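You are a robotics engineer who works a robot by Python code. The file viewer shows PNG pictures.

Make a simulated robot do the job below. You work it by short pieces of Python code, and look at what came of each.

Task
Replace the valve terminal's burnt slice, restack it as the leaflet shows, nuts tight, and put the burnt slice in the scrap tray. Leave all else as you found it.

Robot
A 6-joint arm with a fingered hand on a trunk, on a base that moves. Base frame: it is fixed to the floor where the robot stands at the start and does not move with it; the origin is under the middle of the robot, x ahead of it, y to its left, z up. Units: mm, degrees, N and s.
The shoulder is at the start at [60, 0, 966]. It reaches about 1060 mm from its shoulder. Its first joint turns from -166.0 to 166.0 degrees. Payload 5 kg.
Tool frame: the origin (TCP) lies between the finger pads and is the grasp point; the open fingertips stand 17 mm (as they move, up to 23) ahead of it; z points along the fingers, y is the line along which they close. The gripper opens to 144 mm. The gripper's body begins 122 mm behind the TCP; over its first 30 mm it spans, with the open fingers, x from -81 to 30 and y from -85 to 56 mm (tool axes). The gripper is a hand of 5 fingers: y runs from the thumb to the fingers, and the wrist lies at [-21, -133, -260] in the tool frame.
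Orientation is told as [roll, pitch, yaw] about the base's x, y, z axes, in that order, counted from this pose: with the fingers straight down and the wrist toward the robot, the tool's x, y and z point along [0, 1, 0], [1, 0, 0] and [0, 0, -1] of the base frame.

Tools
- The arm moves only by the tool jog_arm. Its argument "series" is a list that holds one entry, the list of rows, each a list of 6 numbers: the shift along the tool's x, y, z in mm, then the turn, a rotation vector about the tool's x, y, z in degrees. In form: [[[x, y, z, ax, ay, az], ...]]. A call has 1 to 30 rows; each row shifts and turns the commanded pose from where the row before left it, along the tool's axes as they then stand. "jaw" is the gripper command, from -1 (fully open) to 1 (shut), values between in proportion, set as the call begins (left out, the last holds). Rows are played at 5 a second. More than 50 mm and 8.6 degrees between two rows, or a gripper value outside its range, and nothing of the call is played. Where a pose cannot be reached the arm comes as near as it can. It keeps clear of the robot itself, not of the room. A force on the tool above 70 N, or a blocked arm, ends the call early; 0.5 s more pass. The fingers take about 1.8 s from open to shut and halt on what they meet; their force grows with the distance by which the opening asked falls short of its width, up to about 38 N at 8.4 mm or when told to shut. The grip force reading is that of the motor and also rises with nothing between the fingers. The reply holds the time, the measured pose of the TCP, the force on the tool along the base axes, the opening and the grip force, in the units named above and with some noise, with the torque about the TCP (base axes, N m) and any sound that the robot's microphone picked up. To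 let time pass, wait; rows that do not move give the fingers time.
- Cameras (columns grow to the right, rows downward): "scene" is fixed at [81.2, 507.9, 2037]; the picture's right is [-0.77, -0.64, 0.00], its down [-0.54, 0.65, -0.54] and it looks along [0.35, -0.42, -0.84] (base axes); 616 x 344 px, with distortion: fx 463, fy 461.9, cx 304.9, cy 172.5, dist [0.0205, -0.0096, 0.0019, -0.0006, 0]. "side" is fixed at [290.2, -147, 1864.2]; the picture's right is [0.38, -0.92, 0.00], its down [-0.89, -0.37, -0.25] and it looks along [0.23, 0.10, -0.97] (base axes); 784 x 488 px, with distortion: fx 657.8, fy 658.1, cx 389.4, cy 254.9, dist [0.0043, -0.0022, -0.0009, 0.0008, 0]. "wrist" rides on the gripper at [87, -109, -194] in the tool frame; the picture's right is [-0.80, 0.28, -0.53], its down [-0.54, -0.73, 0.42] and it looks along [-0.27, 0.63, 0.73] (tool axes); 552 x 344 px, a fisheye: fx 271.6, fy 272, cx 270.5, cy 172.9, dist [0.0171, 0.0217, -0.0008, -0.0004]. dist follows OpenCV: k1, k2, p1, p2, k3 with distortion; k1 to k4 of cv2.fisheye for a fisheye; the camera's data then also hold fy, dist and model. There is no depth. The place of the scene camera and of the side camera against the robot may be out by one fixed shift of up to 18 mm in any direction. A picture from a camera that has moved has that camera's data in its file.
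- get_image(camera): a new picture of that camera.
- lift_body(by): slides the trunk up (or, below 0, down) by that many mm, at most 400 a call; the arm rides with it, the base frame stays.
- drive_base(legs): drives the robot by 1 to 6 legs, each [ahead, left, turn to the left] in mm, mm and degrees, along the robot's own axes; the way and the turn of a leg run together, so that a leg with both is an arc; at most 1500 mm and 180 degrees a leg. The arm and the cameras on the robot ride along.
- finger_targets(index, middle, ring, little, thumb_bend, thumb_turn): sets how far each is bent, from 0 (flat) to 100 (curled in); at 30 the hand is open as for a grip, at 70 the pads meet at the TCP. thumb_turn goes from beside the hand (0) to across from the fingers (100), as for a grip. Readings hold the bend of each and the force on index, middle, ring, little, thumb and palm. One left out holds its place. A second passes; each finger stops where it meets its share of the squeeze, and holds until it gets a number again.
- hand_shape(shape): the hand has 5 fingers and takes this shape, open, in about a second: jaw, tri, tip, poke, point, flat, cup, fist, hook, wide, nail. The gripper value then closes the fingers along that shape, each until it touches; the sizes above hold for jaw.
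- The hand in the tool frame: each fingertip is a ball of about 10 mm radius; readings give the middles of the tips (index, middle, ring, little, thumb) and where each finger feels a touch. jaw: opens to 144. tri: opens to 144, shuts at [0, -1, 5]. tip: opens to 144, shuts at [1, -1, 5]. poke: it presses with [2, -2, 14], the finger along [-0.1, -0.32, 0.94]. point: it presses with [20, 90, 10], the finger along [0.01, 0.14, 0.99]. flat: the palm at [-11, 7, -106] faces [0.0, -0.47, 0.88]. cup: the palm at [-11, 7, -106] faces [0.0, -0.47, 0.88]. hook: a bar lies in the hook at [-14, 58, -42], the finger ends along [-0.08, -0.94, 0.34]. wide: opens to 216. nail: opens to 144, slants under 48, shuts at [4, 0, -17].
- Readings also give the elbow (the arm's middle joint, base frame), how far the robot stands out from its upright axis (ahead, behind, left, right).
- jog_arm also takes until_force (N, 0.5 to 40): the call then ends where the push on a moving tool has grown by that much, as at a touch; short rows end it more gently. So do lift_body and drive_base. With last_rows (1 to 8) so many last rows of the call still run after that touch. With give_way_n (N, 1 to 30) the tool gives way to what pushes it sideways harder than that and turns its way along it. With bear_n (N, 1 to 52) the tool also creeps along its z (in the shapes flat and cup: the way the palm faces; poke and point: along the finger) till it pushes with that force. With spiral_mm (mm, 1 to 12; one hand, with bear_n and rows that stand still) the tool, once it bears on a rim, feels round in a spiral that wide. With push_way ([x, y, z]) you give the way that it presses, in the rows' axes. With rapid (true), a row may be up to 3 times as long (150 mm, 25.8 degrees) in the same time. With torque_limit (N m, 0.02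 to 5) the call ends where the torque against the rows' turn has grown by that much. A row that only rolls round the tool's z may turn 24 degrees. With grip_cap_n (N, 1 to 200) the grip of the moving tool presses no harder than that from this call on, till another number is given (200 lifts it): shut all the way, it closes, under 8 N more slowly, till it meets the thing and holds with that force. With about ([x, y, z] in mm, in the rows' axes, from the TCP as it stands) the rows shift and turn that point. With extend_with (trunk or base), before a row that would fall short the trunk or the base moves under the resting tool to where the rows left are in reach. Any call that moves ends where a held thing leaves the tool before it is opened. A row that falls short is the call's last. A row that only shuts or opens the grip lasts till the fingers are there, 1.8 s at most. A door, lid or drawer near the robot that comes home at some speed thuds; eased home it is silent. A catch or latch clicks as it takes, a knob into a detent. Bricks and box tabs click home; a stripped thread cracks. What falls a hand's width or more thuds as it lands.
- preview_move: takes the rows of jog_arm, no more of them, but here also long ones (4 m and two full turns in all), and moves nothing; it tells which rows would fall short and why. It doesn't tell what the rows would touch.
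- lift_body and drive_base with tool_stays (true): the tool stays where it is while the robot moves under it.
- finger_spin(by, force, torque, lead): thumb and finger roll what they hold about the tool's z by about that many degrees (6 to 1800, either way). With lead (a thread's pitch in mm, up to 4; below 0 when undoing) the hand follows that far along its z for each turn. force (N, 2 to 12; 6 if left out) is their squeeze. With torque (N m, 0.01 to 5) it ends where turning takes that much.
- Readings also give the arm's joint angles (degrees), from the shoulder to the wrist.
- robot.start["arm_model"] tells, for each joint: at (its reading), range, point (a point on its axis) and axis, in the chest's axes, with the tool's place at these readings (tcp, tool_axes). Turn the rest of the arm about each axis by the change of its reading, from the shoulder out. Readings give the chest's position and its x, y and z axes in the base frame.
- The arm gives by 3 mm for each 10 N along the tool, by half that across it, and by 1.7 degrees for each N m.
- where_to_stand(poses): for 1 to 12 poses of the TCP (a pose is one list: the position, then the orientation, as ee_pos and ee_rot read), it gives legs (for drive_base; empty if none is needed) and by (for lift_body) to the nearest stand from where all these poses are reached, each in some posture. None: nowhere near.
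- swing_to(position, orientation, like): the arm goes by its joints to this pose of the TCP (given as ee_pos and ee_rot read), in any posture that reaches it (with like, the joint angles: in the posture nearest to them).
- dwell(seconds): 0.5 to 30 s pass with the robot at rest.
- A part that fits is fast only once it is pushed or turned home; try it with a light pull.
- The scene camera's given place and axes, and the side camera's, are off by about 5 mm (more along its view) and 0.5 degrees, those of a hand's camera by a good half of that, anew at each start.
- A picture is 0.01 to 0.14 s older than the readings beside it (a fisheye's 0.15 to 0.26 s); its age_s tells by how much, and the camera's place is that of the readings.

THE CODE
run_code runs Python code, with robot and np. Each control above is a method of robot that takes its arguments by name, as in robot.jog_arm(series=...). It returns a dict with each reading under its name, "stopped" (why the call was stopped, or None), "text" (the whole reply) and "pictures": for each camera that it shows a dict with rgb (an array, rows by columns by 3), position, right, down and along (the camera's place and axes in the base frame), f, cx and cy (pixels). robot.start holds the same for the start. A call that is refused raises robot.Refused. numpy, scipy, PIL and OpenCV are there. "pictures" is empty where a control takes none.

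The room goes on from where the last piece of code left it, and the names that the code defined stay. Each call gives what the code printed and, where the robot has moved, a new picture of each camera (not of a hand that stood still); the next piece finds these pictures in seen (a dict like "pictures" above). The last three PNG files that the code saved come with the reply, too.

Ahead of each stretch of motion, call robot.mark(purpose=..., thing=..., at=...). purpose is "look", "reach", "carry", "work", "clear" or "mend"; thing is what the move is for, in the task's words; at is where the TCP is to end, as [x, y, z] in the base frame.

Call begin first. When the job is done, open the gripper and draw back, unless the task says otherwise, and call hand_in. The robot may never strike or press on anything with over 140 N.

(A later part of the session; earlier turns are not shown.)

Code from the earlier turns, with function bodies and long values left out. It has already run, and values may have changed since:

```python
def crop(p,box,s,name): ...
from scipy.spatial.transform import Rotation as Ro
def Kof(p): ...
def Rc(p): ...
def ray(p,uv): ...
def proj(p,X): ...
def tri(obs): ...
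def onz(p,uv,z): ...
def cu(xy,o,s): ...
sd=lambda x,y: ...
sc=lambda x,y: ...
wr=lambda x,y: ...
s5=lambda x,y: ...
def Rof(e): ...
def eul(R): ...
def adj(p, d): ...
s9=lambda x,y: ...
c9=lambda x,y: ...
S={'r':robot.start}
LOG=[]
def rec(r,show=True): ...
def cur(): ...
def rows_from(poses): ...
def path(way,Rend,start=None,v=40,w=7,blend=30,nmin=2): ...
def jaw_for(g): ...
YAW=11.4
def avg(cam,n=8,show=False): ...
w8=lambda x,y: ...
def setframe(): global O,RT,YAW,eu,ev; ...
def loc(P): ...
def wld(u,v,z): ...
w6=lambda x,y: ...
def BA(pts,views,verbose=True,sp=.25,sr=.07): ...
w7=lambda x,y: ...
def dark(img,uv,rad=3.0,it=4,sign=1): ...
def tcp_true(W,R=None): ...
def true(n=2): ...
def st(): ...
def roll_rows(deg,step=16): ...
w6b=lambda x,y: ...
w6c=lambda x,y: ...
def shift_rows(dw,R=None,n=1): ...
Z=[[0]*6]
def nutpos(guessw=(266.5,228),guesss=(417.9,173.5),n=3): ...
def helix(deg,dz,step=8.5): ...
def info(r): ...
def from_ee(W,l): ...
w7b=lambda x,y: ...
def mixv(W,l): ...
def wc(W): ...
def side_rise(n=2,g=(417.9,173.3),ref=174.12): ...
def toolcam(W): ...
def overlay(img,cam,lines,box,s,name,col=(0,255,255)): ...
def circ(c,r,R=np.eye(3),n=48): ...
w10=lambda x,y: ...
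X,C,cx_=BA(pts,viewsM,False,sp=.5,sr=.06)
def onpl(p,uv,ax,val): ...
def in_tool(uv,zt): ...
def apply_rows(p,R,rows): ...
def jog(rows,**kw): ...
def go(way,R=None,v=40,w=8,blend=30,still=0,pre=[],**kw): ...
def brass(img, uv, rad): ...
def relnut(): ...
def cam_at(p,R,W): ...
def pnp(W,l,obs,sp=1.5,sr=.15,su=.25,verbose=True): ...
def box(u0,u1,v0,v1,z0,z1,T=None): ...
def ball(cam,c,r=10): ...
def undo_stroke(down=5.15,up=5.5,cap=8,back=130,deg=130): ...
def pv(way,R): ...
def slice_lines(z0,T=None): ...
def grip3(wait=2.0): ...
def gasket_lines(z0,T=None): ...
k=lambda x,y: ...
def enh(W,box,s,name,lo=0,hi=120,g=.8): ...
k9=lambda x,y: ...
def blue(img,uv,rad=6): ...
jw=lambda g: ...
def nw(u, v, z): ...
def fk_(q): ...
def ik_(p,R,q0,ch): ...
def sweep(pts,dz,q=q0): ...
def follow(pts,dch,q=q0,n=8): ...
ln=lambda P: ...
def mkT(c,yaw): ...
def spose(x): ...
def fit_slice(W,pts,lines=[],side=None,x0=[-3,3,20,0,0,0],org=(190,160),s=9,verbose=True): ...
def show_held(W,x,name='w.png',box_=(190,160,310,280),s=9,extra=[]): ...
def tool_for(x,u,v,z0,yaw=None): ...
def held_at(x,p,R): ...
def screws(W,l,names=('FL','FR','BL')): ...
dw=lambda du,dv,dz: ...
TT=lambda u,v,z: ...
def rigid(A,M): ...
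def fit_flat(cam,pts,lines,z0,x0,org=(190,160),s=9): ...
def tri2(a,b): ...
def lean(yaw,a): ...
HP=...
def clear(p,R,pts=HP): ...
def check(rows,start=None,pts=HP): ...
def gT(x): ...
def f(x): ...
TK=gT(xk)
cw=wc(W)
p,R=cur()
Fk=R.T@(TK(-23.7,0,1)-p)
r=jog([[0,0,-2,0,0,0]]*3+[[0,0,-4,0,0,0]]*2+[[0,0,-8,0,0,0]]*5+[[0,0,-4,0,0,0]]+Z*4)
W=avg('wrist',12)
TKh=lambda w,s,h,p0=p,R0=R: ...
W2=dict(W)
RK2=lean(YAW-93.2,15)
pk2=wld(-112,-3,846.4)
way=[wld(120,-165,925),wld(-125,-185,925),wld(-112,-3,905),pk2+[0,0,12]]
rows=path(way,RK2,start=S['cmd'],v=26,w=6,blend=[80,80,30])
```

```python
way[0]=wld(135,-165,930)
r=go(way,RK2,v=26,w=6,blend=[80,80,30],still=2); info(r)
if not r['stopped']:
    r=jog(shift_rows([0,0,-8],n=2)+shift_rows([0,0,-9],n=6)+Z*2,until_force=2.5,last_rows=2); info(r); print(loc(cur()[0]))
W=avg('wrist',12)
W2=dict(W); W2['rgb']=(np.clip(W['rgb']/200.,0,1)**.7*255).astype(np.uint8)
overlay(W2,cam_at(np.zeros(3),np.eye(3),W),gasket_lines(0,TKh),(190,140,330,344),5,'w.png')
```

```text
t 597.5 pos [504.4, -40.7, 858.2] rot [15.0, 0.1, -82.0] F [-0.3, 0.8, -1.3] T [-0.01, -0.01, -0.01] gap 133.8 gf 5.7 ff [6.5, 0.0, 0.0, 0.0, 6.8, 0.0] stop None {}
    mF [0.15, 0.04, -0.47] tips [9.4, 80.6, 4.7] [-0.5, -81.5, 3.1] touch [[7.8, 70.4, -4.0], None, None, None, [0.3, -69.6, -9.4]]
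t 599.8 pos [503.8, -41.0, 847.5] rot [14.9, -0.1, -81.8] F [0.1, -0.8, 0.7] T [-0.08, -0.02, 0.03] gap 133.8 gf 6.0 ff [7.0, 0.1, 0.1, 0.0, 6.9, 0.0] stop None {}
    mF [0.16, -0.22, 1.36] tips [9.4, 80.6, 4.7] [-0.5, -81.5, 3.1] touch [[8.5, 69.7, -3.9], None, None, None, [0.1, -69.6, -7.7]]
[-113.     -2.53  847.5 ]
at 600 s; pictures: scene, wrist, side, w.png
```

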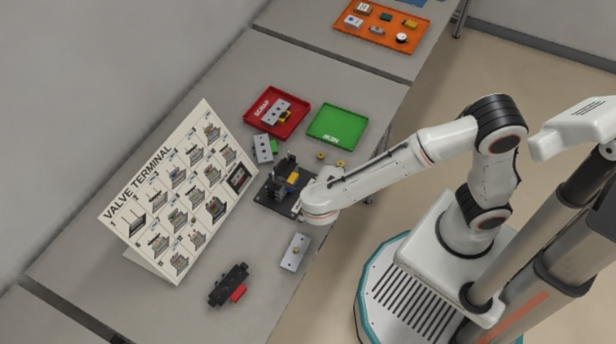

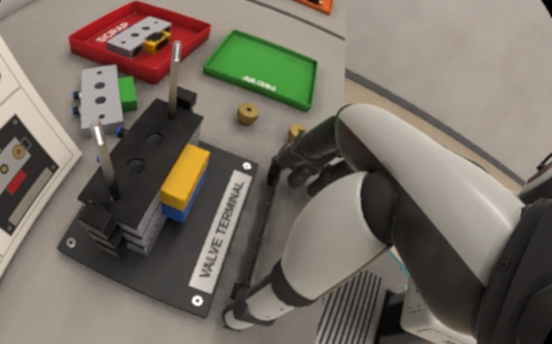

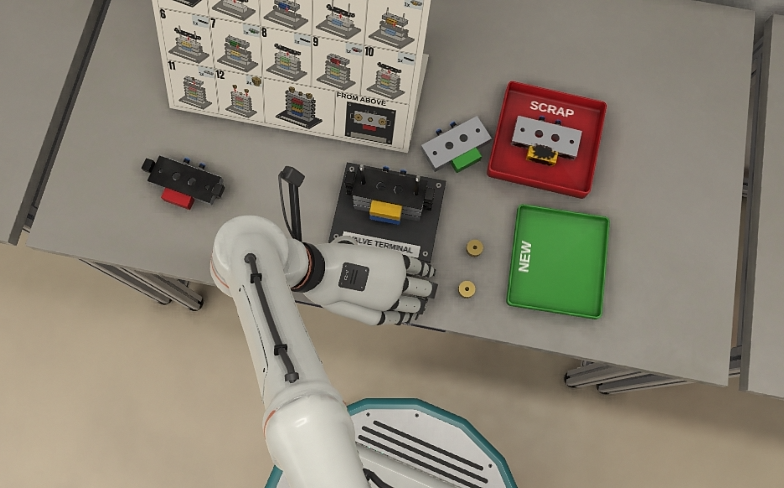

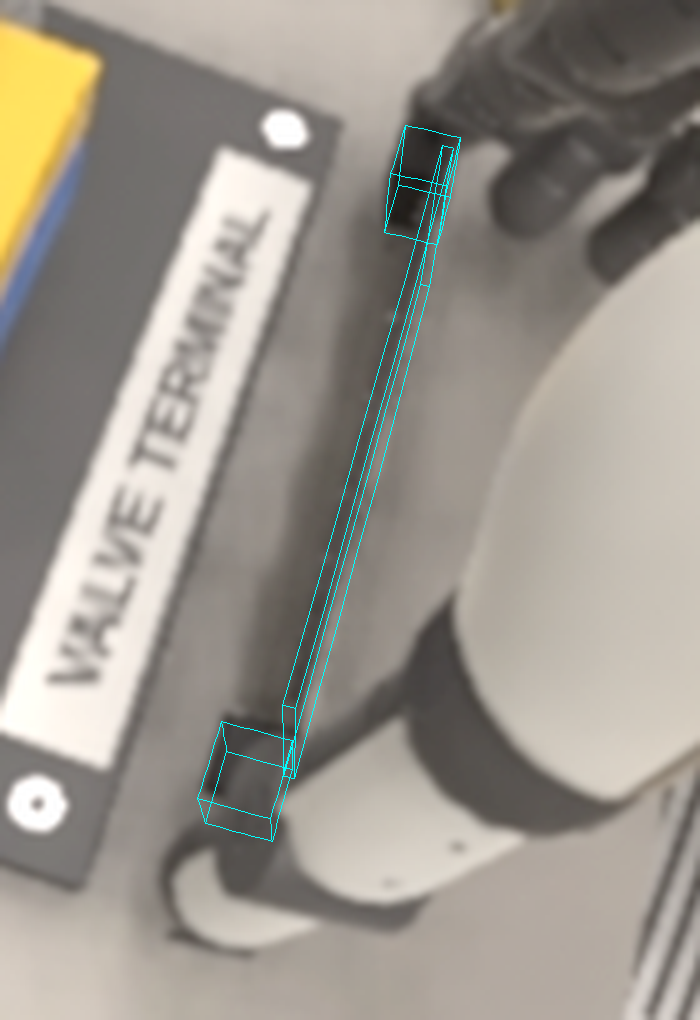

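```python
S['cmd']=cur()
ph=np.radians(np.linspace(-13.5,36,13)); hx=33.7*np.sin(ph)-5*np.cos(ph); hz=33.7*np.cos(ph)+5*np.sin(ph)
rows=[]
for i in range(12): rows+=shift_rows(dw(-(hx[i+1]-hx[i]),0,(hz[i+1]-hz[i])-(0.6 if i==0 else 0)))
r=jog(rows+Z*3,until_force=12); info(r); print(loc(cur()[0]))
W=avg('wrist',12)
W2=dict(W); W2['rgb']=(np.clip(W['rgb']/200.,0,1)**.7*255).astype(np.uint8)
overlay(W2,cam_at(np.zeros(3),np.eye(3),W),gasket_lines(0,TKh),(190,140,330,344),5,'w.png')
```

```text
t 603.2 pos [477.6, -46.0, 845.9] rot [15.0, 0.1, -81.9] F [0.8, 1.2, 5.0] T [0.16, -0.01, 0.01] gap 138.2 gf 5.9 ff [5.7, 0.1, 0.0, 0.1, 7.3, 0.1] stop None {}
    mF [0.83, -0.86, 5.83] tips [9.4, 80.6, 4.7] [-0.5, -82.6, 3.6] touch [[7.9, 69.7, -4.5], None, None, None, [1.3, -70.5, -6.6]]
[-139.67   -2.26  845.9 ]
at 603 s; pictures: scene, wrist, side, w.png
```

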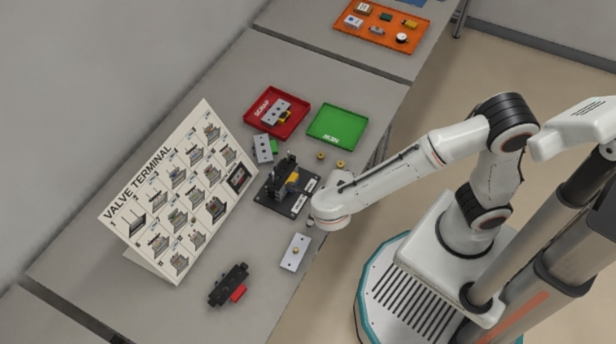

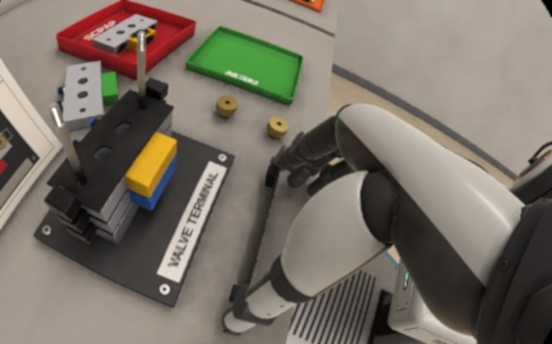

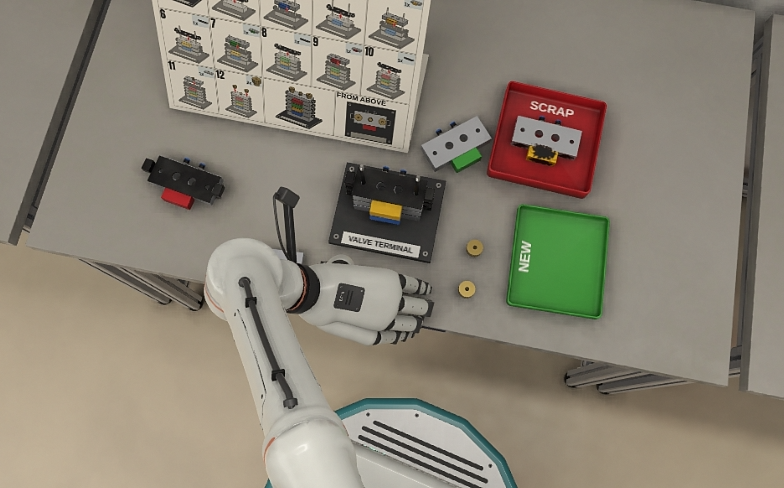

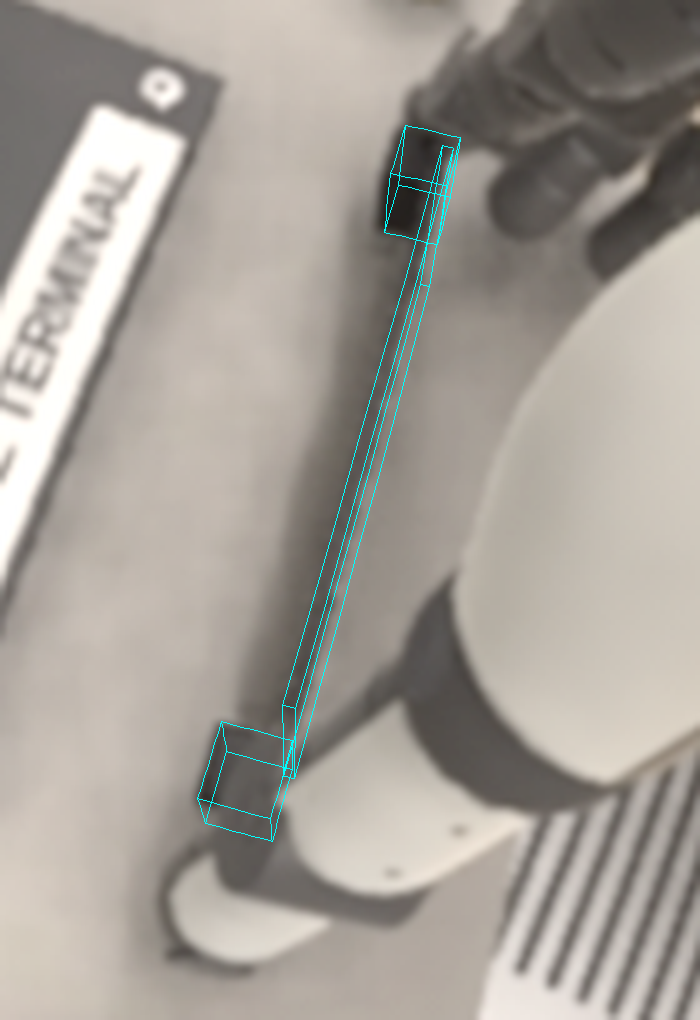

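```python
print(S['r']['fingertips'])
tips=np.array(S['r']['fingertips'])
for ln_,ax in ((46,3),(48,4),(50,5),(52,6)):
    Rl=Rof([0,0,YAW-93.2])@Ro.from_rotvec([-np.radians(ax),0,0]).as_matrix()@Ro.from_rotvec([0,np.radians(ln_),0]).as_matrix()
    cs=[Rl@TKh(-23.7,s,0) for s in (-55,55)]
    print(ln_,ax,'corners z',np.round([c[2] for c in cs],1),'tips bottoms',np.round((tips@Rl.T)[:,2]-[10,10,10,10,12.5],1),'tilt',np.degrees(np.arccos((Rl@(TKh(1,0,0)-TKh(0,0,0)))[2])).round(1))
for uv in [(330,316),(445,332)]: print(loc(onz(C['side'],np.array(uv,float),822)))
```

```text
[[9.4, 80.6, 4.7], [-15.8, 73.7, 5.0], [-38.8, 73.1, -0.1], [-60.2, 73.1, -23.5], [-0.5, -82.6, 3.6]]
46 3 corners z [-28.6 -19.4] tips bottoms [ -2.3 -21.  -34.  -33.1 -19.7] tilt 17.7
48 4 corners z [-29.4 -18. ] tips bottoms [ -0.5 -19.9 -33.6 -33.8 -21. ] tilt 19.9
50 5 corners z [-30.  -16.6] tips bottoms [  1.2 -18.8 -33.2 -34.5 -22.4] tilt 22.1
52 6 corners z [-30.7 -15.1] tips bottoms [  2.9 -17.7 -32.7 -35.1 -23.7] tilt 24.3
[-205.17   55.3   822.  ]
[-194.1 -129.2  822. ]
at 603 s; pictures: none, as the robot has not moved
```

```python
Rl=Rof([0,0,YAW-93.2])@Ro.from_rotvec([-np.radians(3),0,0]).as_matrix()@Ro.from_rotvec([0,np.radians(47),0]).as_matrix()
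S['cmd']=cur()
pl_=wld(-130,-3,864)
rows=shift_rows([0,0,8])+path([wld(-136,-3,866),pl_],Rl,start=(cur()[0]+[0,0,8],cur()[1]),v=5,w=4.5,blend=5)
print(robot.preview_move(series=[rows+shift_rows([0,0,-12],Rl)])['text'][:300]); check(rows)
t=robot.preview_move(series=[rows+shift_rows([0,0,-12],Rl)])['text']
if t.startswith('every'):
    r=jog(rows+Z*2); info(r); print(loc(cur()[0]),r['joint angles'])
    W=avg('wrist',12)
    W2=dict(W); W2['rgb']=(np.clip(W['rgb']/200.,0,1)**.7*255).astype(np.uint8)
    overlay(W2,cam_at(np.zeros(3),np.eye(3),W),gasket_lines(0,TKh),(190,140,330,344),5,'w.png')
```

```text
would fall short: row 13 (row 13: joint 6 at its end (1 is at the shoulder); short by 13.0 mm and 0.0 degrees; another posture of the arm reaches the last pose; with extend_with the robot looks for a place from which the rows are in reach)
fingertips at the last pose, as now bent (base frame): [[507
{'leaflet': (210.2, (0, -91, -2), 11), 'rods': (119.5, (0, -91, -2), 11), 'stack': (71.3, (0, -91, -2), 11), 'fit': (131.9, (0, -91, -2), 11), 'table': (12.0, (-39, 90, -4), 11)}
at 603 s; pictures: scene, wrist, side
```

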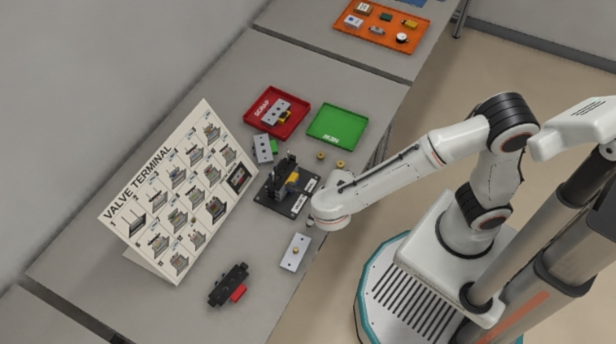

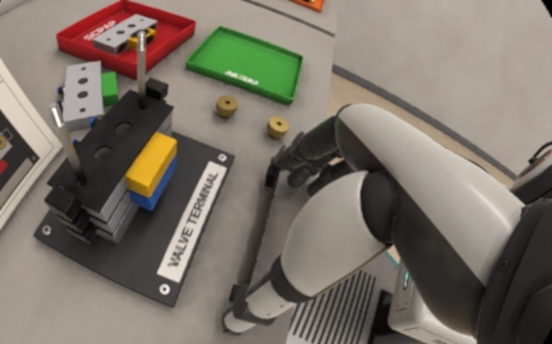

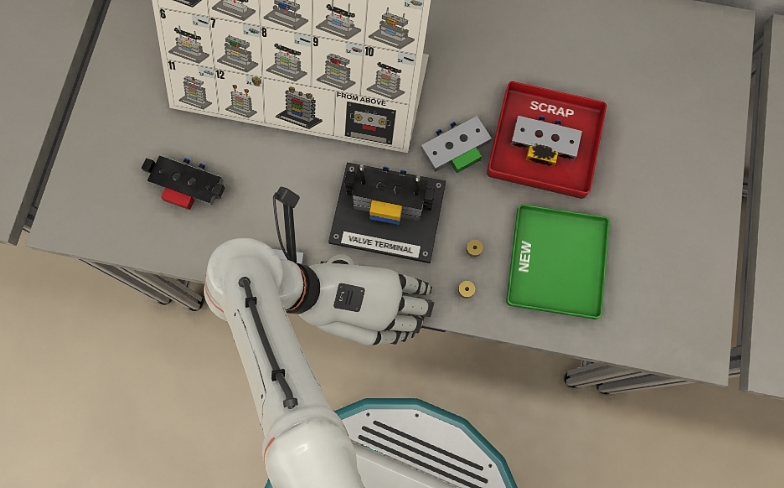

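```python
ch=np.array(S['r']['chest position']); qn=S['r']['joint angles']; print(qn)
def mkR(yaw,ax,ln_): return Rof([0,0,yaw])@Ro.from_rotvec([-np.radians(ax),0,0]).as_matrix()@Ro.from_rotvec([0,np.radians(ln_),0]).as_matrix()
def track(p1,R1,q=None,n=10,start=None):
    p0,R0=start or cur(); q=qn if q is None else q; rv=Ro.from_matrix(R0.T@R1).as_rotvec()
    for t in np.linspace(0,1,n+1)[1:]: q,e=ik_(p0*(1-t)+np.array(p1)*t,R0@Ro.from_rotvec(rv*t).as_matrix(),q,ch)
    return np.round(q),round(e,1)
for dy,ax,ln_ in ((0,3,47),(8,3,47),(14,3,47),(8,3,44),(8,6,47),(8,0,47)):
    print(dy,ax,ln_,track(wld(-130,-3,854),mkR(YAW-93.2+dy,ax,ln_)))
```

```text
[-51.4, 4.7, 0.0, 123.3, -62.9, 88.4, 130.0]
0 3 47 (array([-64.,   6.,   0., 137., -86.,  87., 175.]), np.float64(0.0))
8 3 47 (array([-64.,   1.,   0., 143., -90.,  81., 176.]), np.float64(0.0))
14 3 47 (array([-63.,  -2.,   0., 147., -94.,  76., 177.]), np.float64(0.0))
8 3 44 (array([-63.,   1.,   0., 142., -88.,  80., 172.]), np.float64(0.0))
8 6 47 (array([-65.,   3.,   0., 142., -92.,  84., 175.]), np.float64(0.0))
8 0 47 (array([-63.,  -1.,   0., 144., -89.,  77., 178.]), np.float64(0.0))
at 603 s; pictures: none, as the robot has not moved
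```

```python
for dy,ax,ln_,u,v in ((0,3,42,-128,-3),(-5,3,43,-128,-3),(0,6,43,-128,-3),(0,3,43,-122,-15),(-8,5,44,-125,-10),(-15,5,45,-125,-10)):
    Rl=mkR(YAW-93.2+dy,ax,ln_); cs=[Rl@TKh(-23.7,s,0) for s in (-55,55)]
    print(dy,ax,ln_,track(wld(u,v,854),Rl),'corners',np.round([c[2] for c in cs],1),'tips',np.round((tips@Rl.T)[:,2]-[10,10,10,10,12.5],1),'tilt',np.degrees(np.arccos((Rl@(TKh(1,0,0)-TKh(0,0,0)))[2])).round(1))
```

```text
0 3 42 (array([-62.,   5.,   0., 135., -83.,  86., 168.]), np.float64(0.0)) corners [-29.  -20.1] tips [ -3.  -20.4 -32.  -29.  -19.8] tilt 13.9
-5 3 43 (array([-62.,   8.,   0., 132., -81.,  90., 169.]), np.float64(0.0)) corners [-28.9 -19.9] tips [ -2.8 -20.6 -32.5 -30.  -19.8] tilt 14.8
0 6 43 (array([-63.,   7.,   0., 134., -85.,  89., 168.]), np.float64(0.0)) corners [-31.7 -17. ] tips [  1.4 -16.6 -28.6 -26.1 -24.1] tilt 15.9
0 3 43 (array([-61.,   4.,   0., 136., -84.,  85., 169.]), np.float64(0.0)) corners [-28.9 -19.9] tips [ -2.8 -20.6 -32.5 -30.  -19.8] tilt 14.8
-8 5 44 (array([-62.,  11.,   0., 130., -82.,  93., 169.]), np.float64(0.0)) corners [-30.7 -17.8] tips [  0.2 -18.1 -30.4 -28.4 -22.6] tilt 16.4
-15 5 45 (array([-61.,  15.,   0., 125., -81.,  99., 169.]), np.float64(0.0)) corners [-30.6 -17.6] tips [  0.3 -18.2 -30.9 -29.5 -22.6] tilt 17.3
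at 603 s; pictures: none, as the robot has not moved
```

```python
Rl=mkR(YAW-93.2-4,4.5,42.5); S['cmd']=cur(); pl_=wld(-127,-4,860)
rows=shift_rows([0,0,7])+path([wld(-134,-3,862),pl_],Rl,start=(cur()[0]+[0,0,7],cur()[1]),v=5,w=4.5,blend=5)
t=robot.preview_move(series=[rows+shift_rows([0,0,-10],Rl)])['text']; print(t[:200])
if t.startswith('every'):
    r=jog(rows); info(r)
    r=jog(shift_rows([0,0,-10],n=6)+Z*2,until_force=2.5,last_rows=2); info(r); print(loc(cur()[0]),r['joint angles'])
    W=avg('wrist',12)
    W2=dict(W); W2['rgb']=(np.clip(W['rgb']/200.,0,1)**.7*255).astype(np.uint8)
    overlay(W2,cam_at(np.zeros(3),np.eye(3),W),gasket_lines(0,TKh),(190,140,330,344),5,'w.png')
```

```text
every row is in reach
fingertips at the last pose, as now bent (base frame): [[505.0, -125.0, 858.0], [487.0, -121.0, 840.0], [466.0, -122.0, 828.0], [434.0, -124.0, 830.0], [485.0, 36.0, 840.0]]
t 605.8 pos [488.6, -45.6, 858.4] rot [42.3, -4.5, -85.6] F [-0.1, 0.0, 0.4] T [0.02, 0.03, -0.02] gap 138.2 gf 6.3 ff [6.2, 0.0, 0.0, 0.0, 6.1, 0.0] stop None {}
    mF None tips [8.9, 80.8, 4.4] [-0.2, -81.0, 2.6] touch [[8.5, 70.1, -5.8], None, None, None, [-0.6, -69.8, -6.7]]
t 608.0 pos [489.2, -45.7, 851.9] rot [42.2, -4.7, -85.6] F [-0.2, -0.8, 2.0] T [-0.05, 0.0, 0.01] gap 138.2 gf 5.4 ff [6.3, 0.0, 0.9, 0.1, 6.2, 0.0] stop None {}
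    mF [-0.22, -0.76, 0.5] tips [8.9, 80.8, 4.4] [-0.2, -81.0, 2.6] touch [[8.5, 71.1, -6.8], None, [-45.3, 77.5, 10.9], None, [-0.2, -69.2, -5.6]]
[-128.24   -4.25  851.9 ] [-62.6, 8.3, 0.0, 132.1, -82.0, 90.2, 167.5]
at 608 s; pictures: scene, wrist, side, w.png
```

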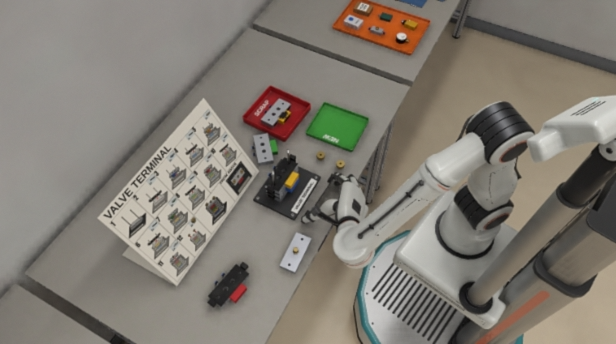

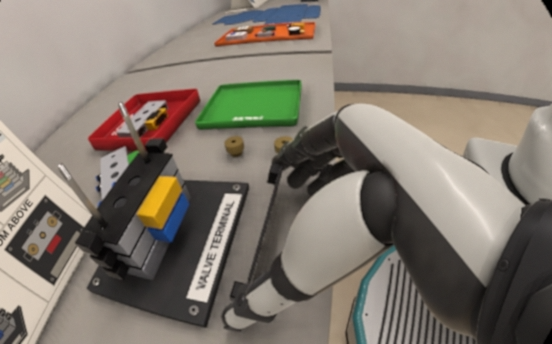

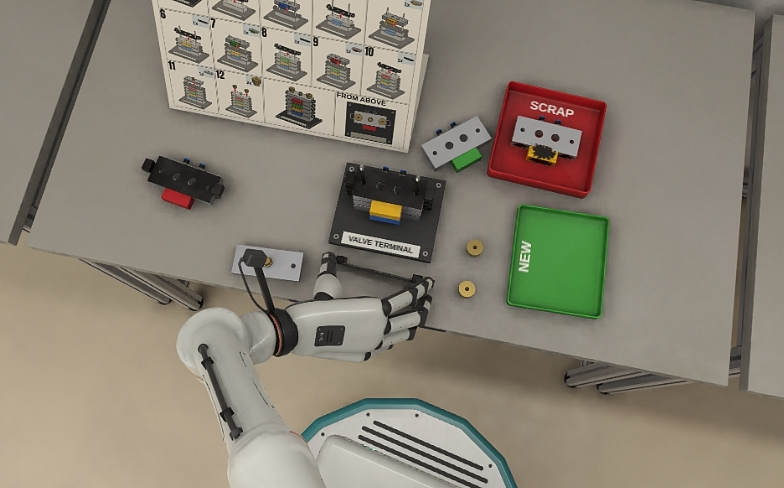

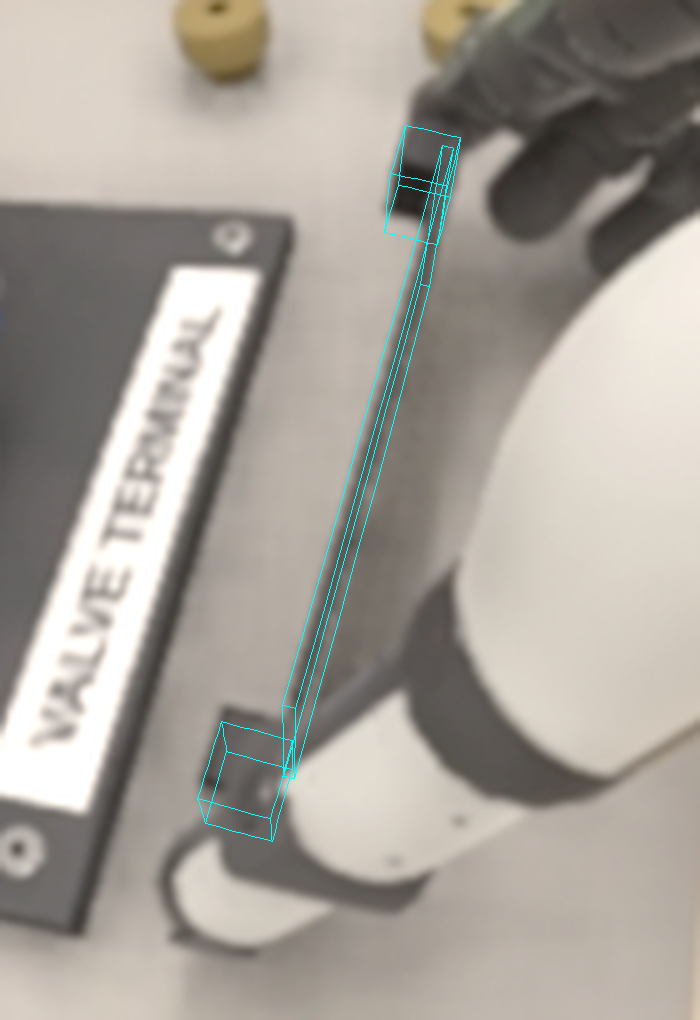

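```python
r=jog(Z*5,jaw=jw(172)); info(r)
W=avg('wrist',12); Sd=avg('side',8)
enh(W,(170,130,350,344),5,'w.png',0,200,.7); enh(Sd,(300,230,460,330),7,'s.png',0,200,.8)
```

```text
t 610.2 pos [489.3, -45.6, 851.8] rot [42.2, -4.3, -85.6] F [-0.2, -0.3, 0.0] T [0.01, -0.02, 0.01] gap 171.6 gf 0.0 ff [0.0, 0.0, 0.0, 0.0, 0.0, 0.1] stop None {}
    mF [-0.1, -0.09, 0.15] tips [9.3, 94.6, -5.0] [-0.4, -97.0, -5.8] touch None
at 610 s; pictures: scene, wrist, side, w.png, s.png
```

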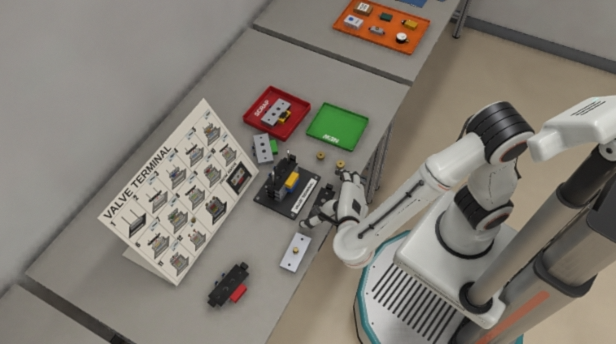

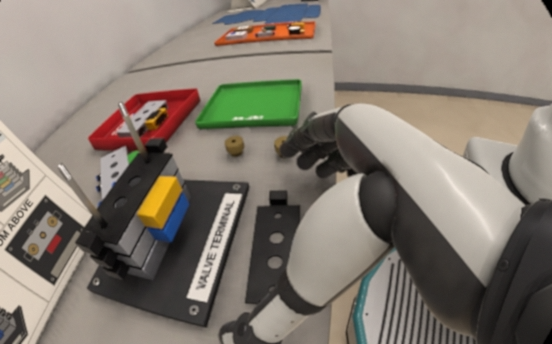

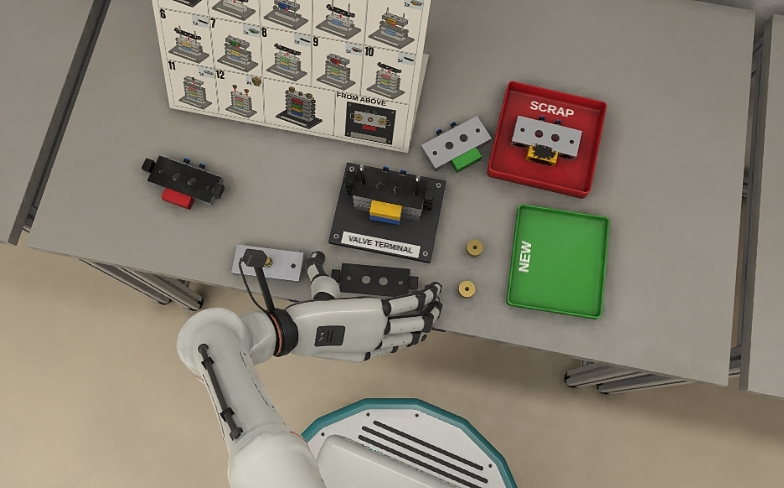

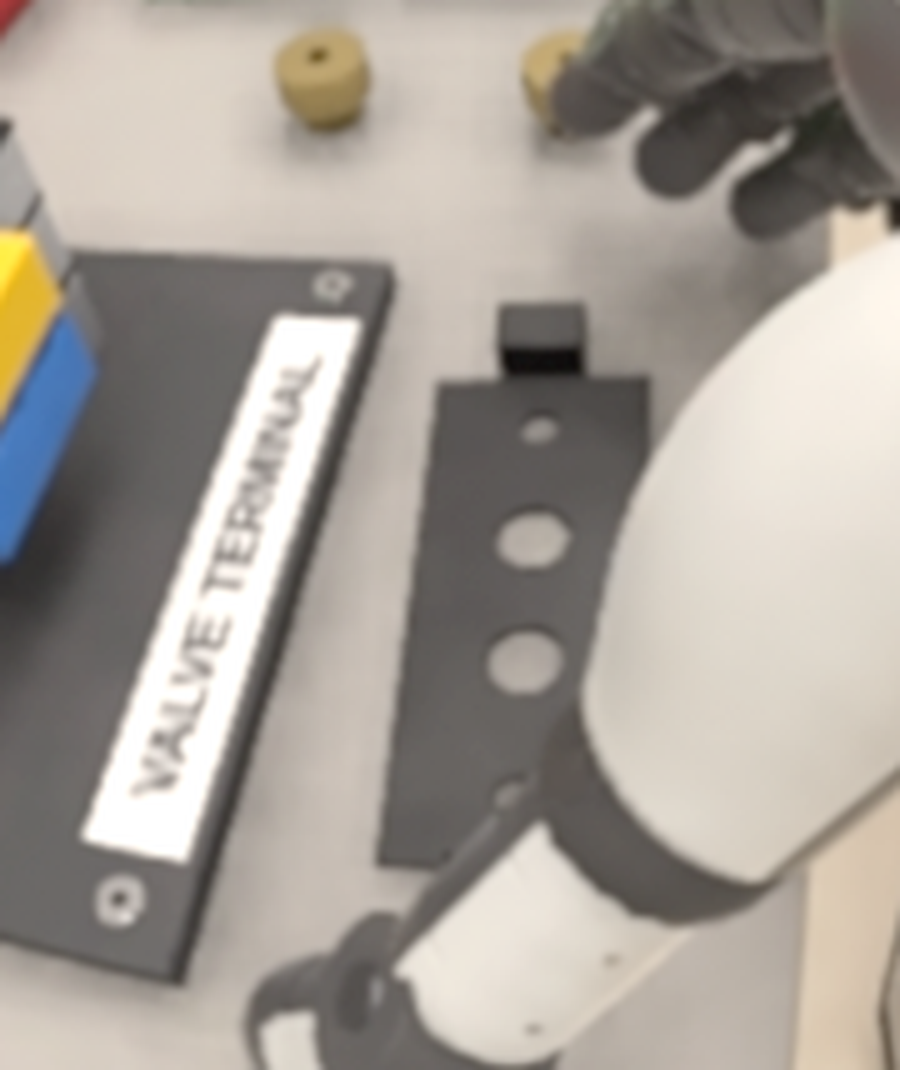

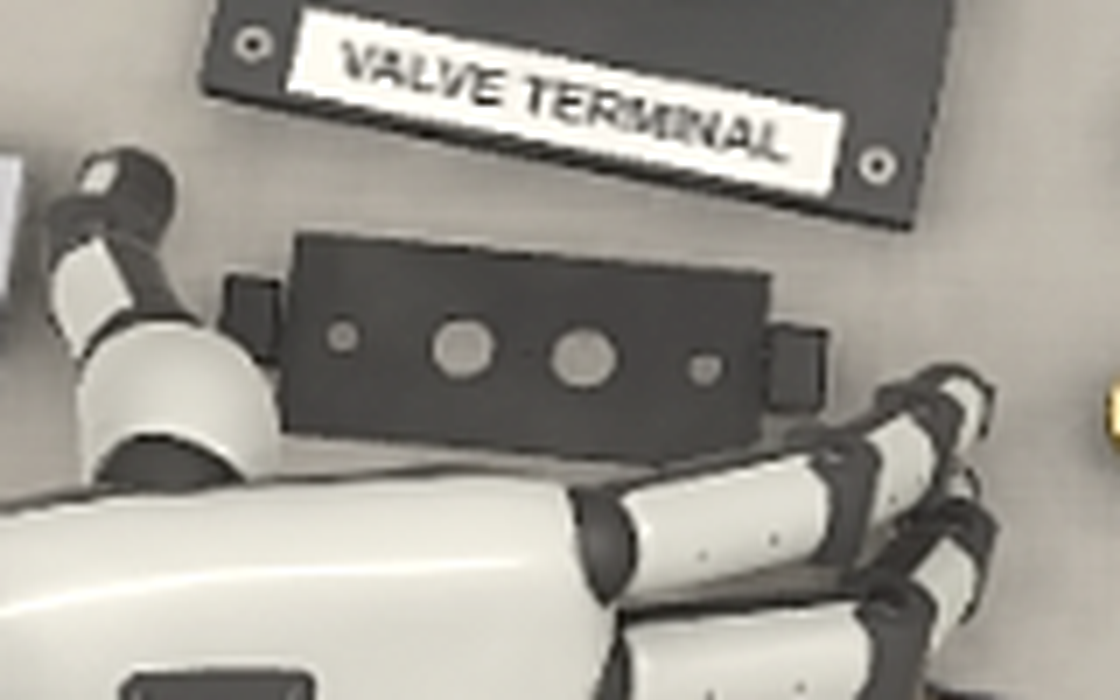

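```python
Sd=avg('side',24)
gp_=[(296,231),(772,273),(279,431),(342,336),(463,349),(584,358),(705,369)]
Bg=np.array([loc(onz(C['side'],cu(a,(300,230),7),823.5)) for a in gp_]); Mg=np.array([[23.7,55],[23.7,-55],[-23.7,55],[0,42],[0,14],[0,-14],[0,-42]])
GK=rigid(Bg,Mg); print('gasket',GK)
enh(Sd,(405,100,505,185),10,'s.png',0,220,.9)
S['cmd']=cur()
RG2=Rof([0,0,YAW+40.06]); TG=mkT(wld(122.4,-89.7,0),YAW+40.06)
Rm=Rof([0,0,-70])@Ro.from_rotvec([0,np.radians(22),0]).as_matrix()
rows1=path([cur()[0]+[0,0,35],wld(-135,-40,930)],Rm,start=S['cmd'],v=20,w=6,blend=25); check(rows1)
st2=apply_rows(*S['cmd'],rows1)
HP2=[(x,y-36*np.sign(y)*(1 if z>-60 else .5 if z>-80 else 0),z+5*(z>-40),rr) for x,y,z,rr in HP]
rows2=path([wld(-110,-190,985),wld(110,-150,975),TG(-3.5,3,930),TG(-3.5,3,872)],RG2,start=st2,v=30,w=8,blend=[70,60,25]); check(rows2,st2,HP2); print(len(rows1),len(rows2))
print(clear(TG(-3.5,3,838),RG2,HP2))
print(robot.preview_move(series=[rows1+rows2[:30-len(rows1)]])['text'][:200])
```

```text
gasket (array([-133.71,   -2.3 ]), np.float64(6.222586053373106), np.float64(1.0025347735079595))
{'leaflet': (202.2, (0, -91, -2), 0), 'rods': (112.6, (0, -91, -2), 0), 'stack': (64.4, (0, -91, -2), 0), 'fit': (125.3, (0, -91, -2), 0), 'table': (9.3, (-39, 90, -4), 0)}
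{'leaflet': (17.6, (12, np.int64(56), -50), 18), 'rods': (76.4, (8, np.int64(-55), -110), 17), 'stack': (55.0, (0, np.int64(-55), 3), 15), 'fit': (94.5, (0, np.int64(-55), 3), 16), 'table': (34.0, (-16, np.int64(54), 7), 18)}
8 19
{'leaflet': (18.3, (12, np.int64(50), -100)), 'rods': (54.9, (87, np.int64(-109), -194)), 'stack': (53.0, (8, np.int64(-55), -110)), 'fit': (92.6, (5, np.float64(-57.0), -65)), 'table': (0.0, (-16, np.int64(54), 7))}
every row is in reach
fingertips at the last pose, as now bent (base frame): [[799.0, -2.0, 877.0], [819.0, -17.0, 876.0], [838.0, -31.0, 881.0], [853.0, -46.0, 909.0], [686.0, -157.0, 878.0]]
at 610 s; pictures: scene, wrist, side, s.png
```

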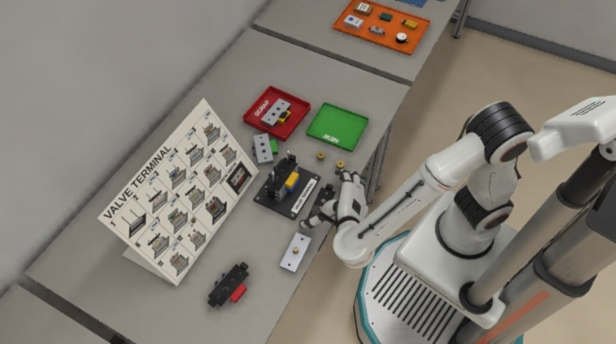

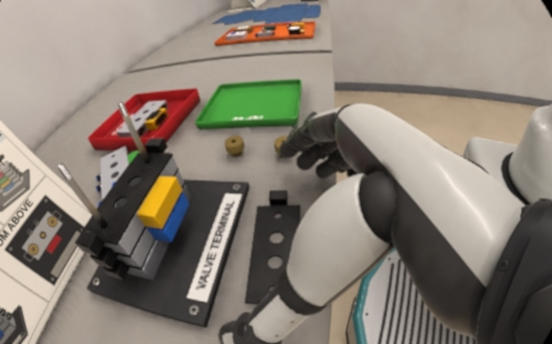

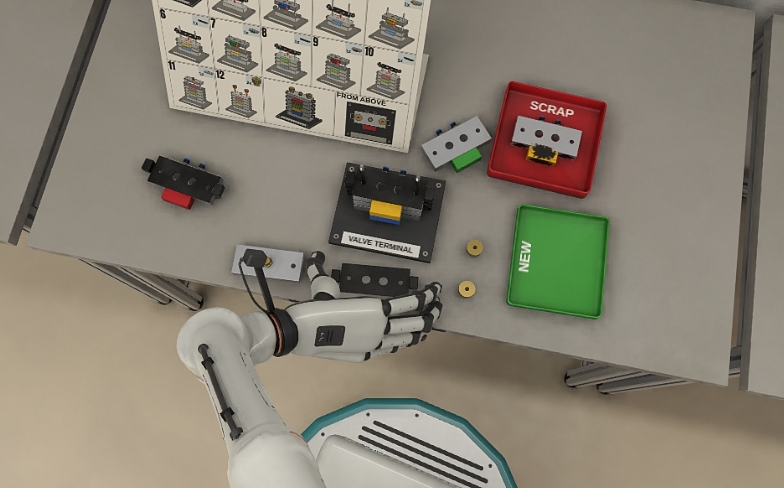

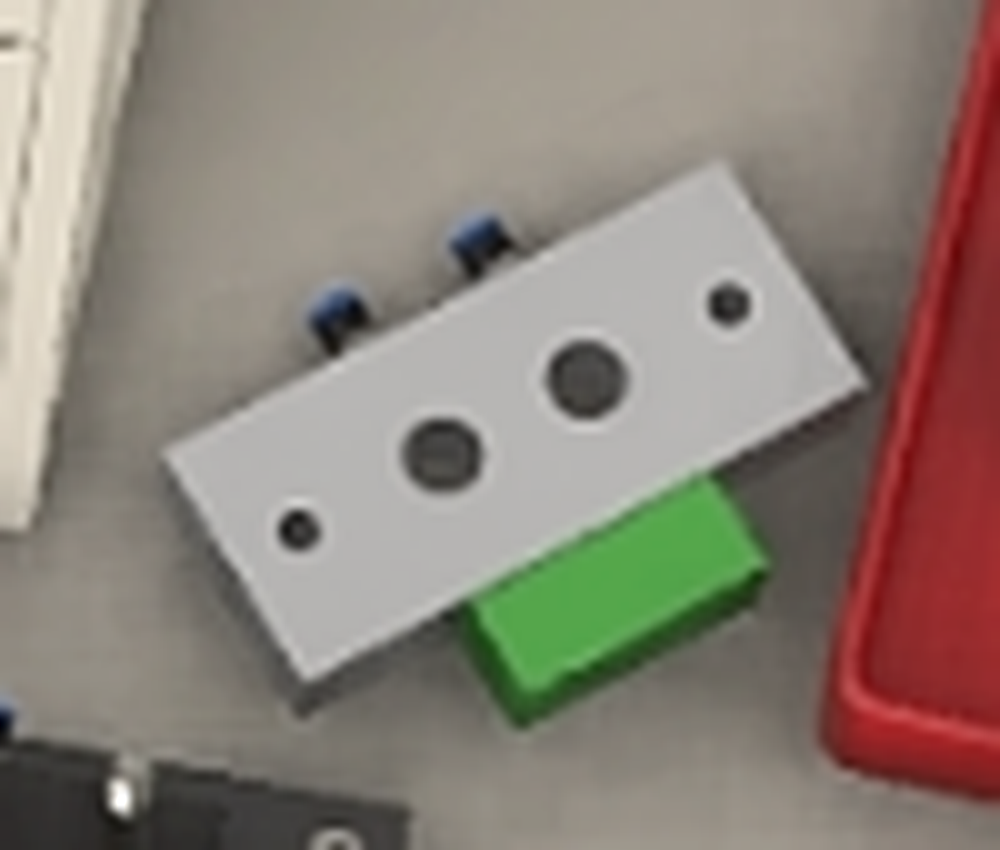

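```python
B=np.array([loc(onz(C['side'],cu(a,(405,100),10),840.5)) for a in [(299,529),(443,455),(586,380),(729,304),(161,457),(722,155),(870,383),(307,686)]])
GS=rigid(B,np.array([[0,42],[0,14],[0,-14],[0,-42],[24,54.5],[24,-54.5],[-24,-54.5],[-24,54.5]])); print(GS)
RG2=Rof([0,0,YAW+GS[1]]); TG=mkT(wld(*GS[0],0),YAW+GS[1])
robot.mark(purpose='mend',thing='fallen green slice',at=list(map(float,TG(-3.5,3,839))))
r=jog(rows1)
r=go([wld(-110,-190,985),wld(110,-150,975),TG(-3.5,3,930),TG(-3.5,3,872)],RG2,v=30,w=8,blend=[70,60,25],still=3,jaw=jw(92),grip_cap_n=12); info(r); print(r['fingertips'])
W=avg('wrist',16); L=dict(LOG[-1]); cw=wc(W)
W2=dict(W); W2['rgb']=(np.clip(W['rgb']/200.,0,1)**.8*255).astype(np.uint8)
overlay(W2,cw,slice_lines(821.5,TG),(180,160,300,290),8,'w.png')
enh(W,(180,160,300,290),8,'a.png',0,200,.8)
```

```text
(array([122.47, -89.55]), np.float64(40.99774901339217), np.float64(1.0049119607449943))
t 612.4 pos [488.0, -82.1, 930.8] rot [22.2, -0.3, -70.1] F [-0.9, -0.3, -0.2] T [0.01, 0.02, 0.01] gap 171.6 gf 0.0 ff [0.0, 0.0, 0.0, 0.0, 0.0, 0.0] stop None {}
t 616.9 pos [748.9, -82.1, 874.6] rot [-0.5, 0.2, 52.1] F [0.7, 0.2, 0.0] T [0.02, 0.0, -0.05] gap 93.5 gf 0.1 ff [0.0, 0.0, 0.0, 0.0, 0.0, 0.0] stop None {}
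    mF [-0.08, -0.08, -0.12] tips [9.4, 54.8, 5.7] [0.3, -57.1, 4.5] touch None
[[9.4, 54.8, 5.7], [-15.8, 56.1, 5.4], [-39.0, 56.4, 0.4], [-61.3, 59.5, -17.7], [0.3, -57.1, 4.5]]
at 617 s; pictures: scene, wrist, side, w.png, a.png
```

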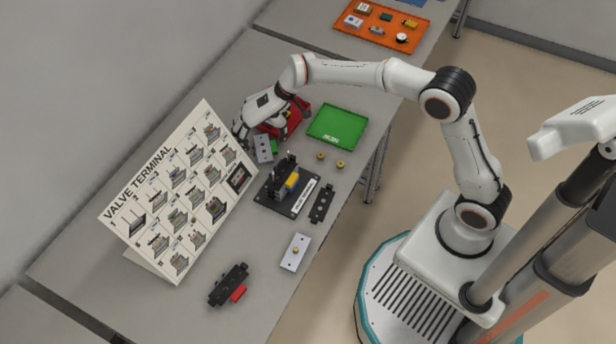

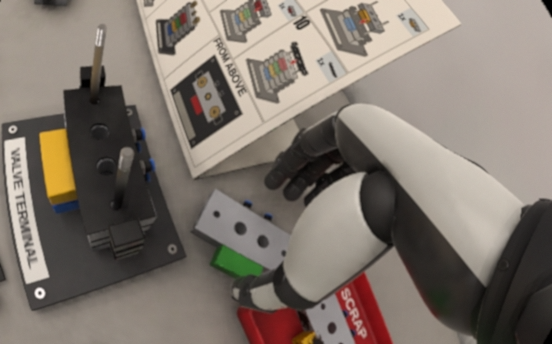

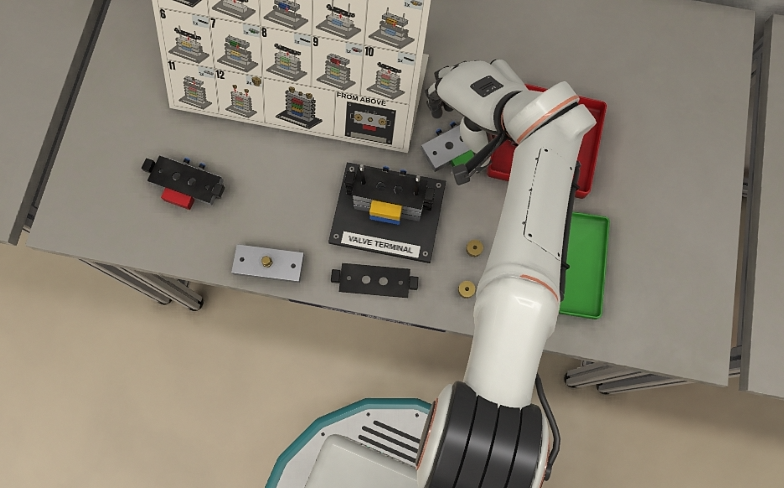

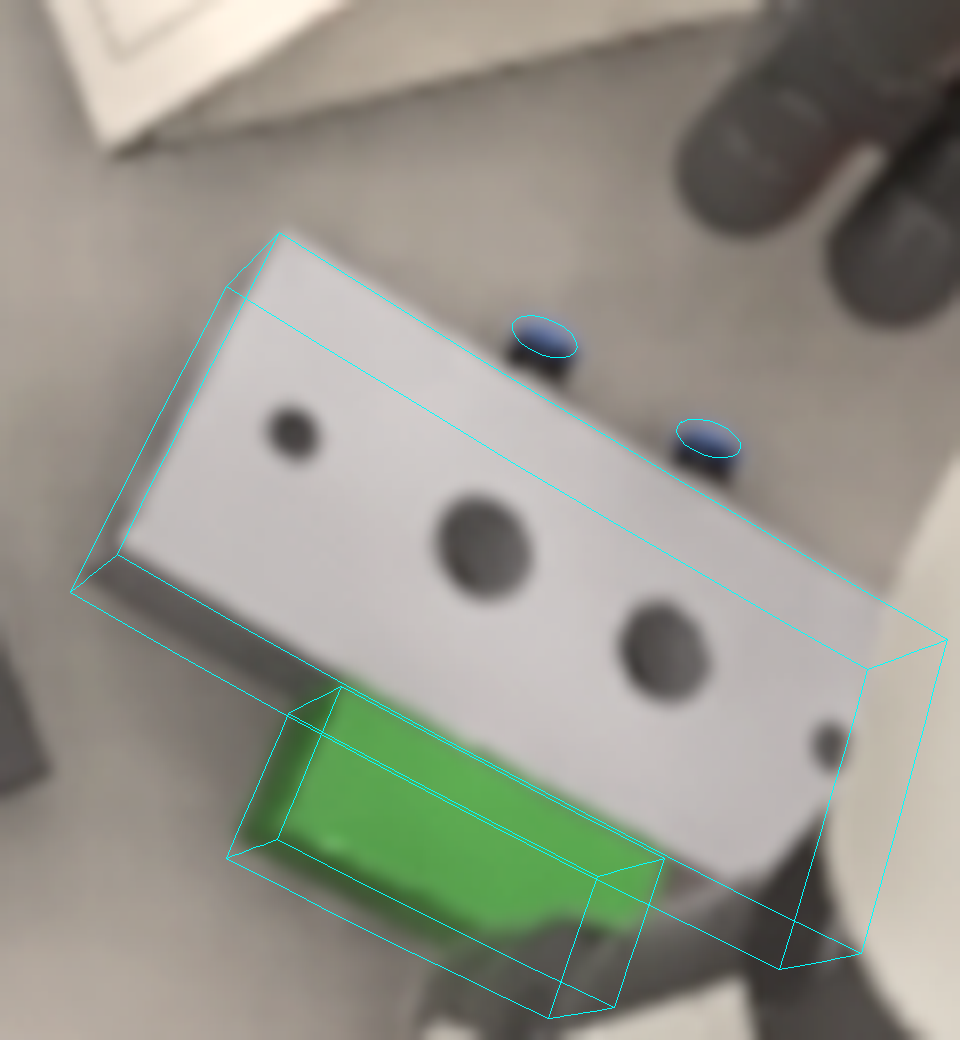

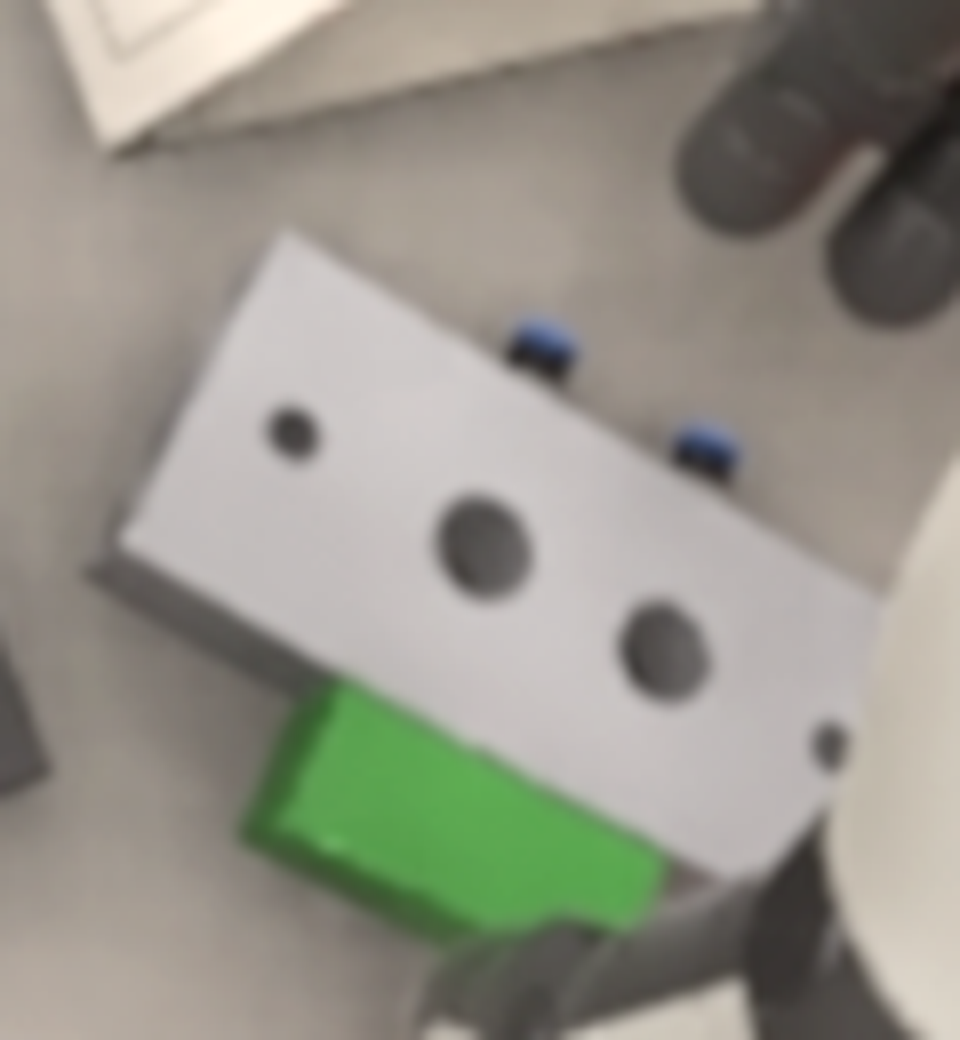

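```python
def holes_tool(W,guess,rads,ztool,vs):
    tc=cam_at(np.zeros(3),np.eye(3),W); P=[]
    for g,rr in zip(guess,rads):
        uv=dark(W['rgb'],g,rad=rr,it=6); o,d=ray(tc,uv); P.append(o+d*(ztool-o[2])/d[2])
    P=np.array(P); c,a,s=rigid(P[:,[1,0]],np.array([[0,v] for v in vs]))
    return np.array([c[1],c[0]]),a,s
g=[cu(a,(180,160),8) for a in [(293,434),(485,547),(665,651)]]
for zt in (32,34,36): print(zt,holes_tool(W,g,[4.5,7.5,7.3],zt,[42,14,-14]))
print(cur()[1].T@(TG(0,0,840.5)-cur()[0]))
```

```text
32 (array([-0.07,  4.12]), np.float64(-0.3971828977946234), np.float64(0.9786474769371406))
34 (array([-0.84,  5.13]), np.float64(-0.39718289779463745), np.float64(0.9871079286625113))
36 (array([-1.6 ,  6.13]), np.float64(-0.3971828977946072), np.float64(0.9955683803878824))
[-0.61  3.69 34.09]
at 617 s; pictures: none, as the robot has not moved
```

```python
S['cmd']=cur()
r=jog([[1.0,1.3,3,0,0,0.2],[1.1,1.3,5,0,0,0.2]]+[[0,0,5,0,0,0]]*4+[[0,0,1.5,0,0,0]]*8+[[0,0,-0.3,0,0,0]]+Z*2,until_force=2.5,last_rows=3); info(r); print(loc(cur()[0]))
W=avg('wrist',16)
enh(W,(190,160,310,280),9,'a.png',0,200,.8)
tc=cam_at(np.zeros(3),np.eye(3),W)
g=[proj(tc,np.array([-3.3+v,3,-1.]))[0] for v in (42,14,-14)]
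print(holes_tool(W,g,[5,8.5,8],-1.2,[42,14,-14]))
```

```text
t 621.1 pos [747.6, -79.3, 836.3] rot [-0.4, 0.1, 52.1] F [0.7, 0.4, 0.3] T [-0.04, -0.02, 0.05] gap 91.9 gf 0.1 ff [0.0, 0.5, 0.0, 0.1, 0.0, 0.1] stop None {}
    mF [0.23, -0.36, 0.51] tips [9.5, 55.1, 5.3] [0.3, -57.1, 4.5] touch [None, [-10.0, 54.1, 17.4], None, None, None]
[118.45 -88.19 836.3 ]
(array([-3.81,  4.22]), np.float64(-0.18704124016748647), np.float64(0.9903083413024808))
at 621 s; pictures: scene, wrist, side, a.png
```

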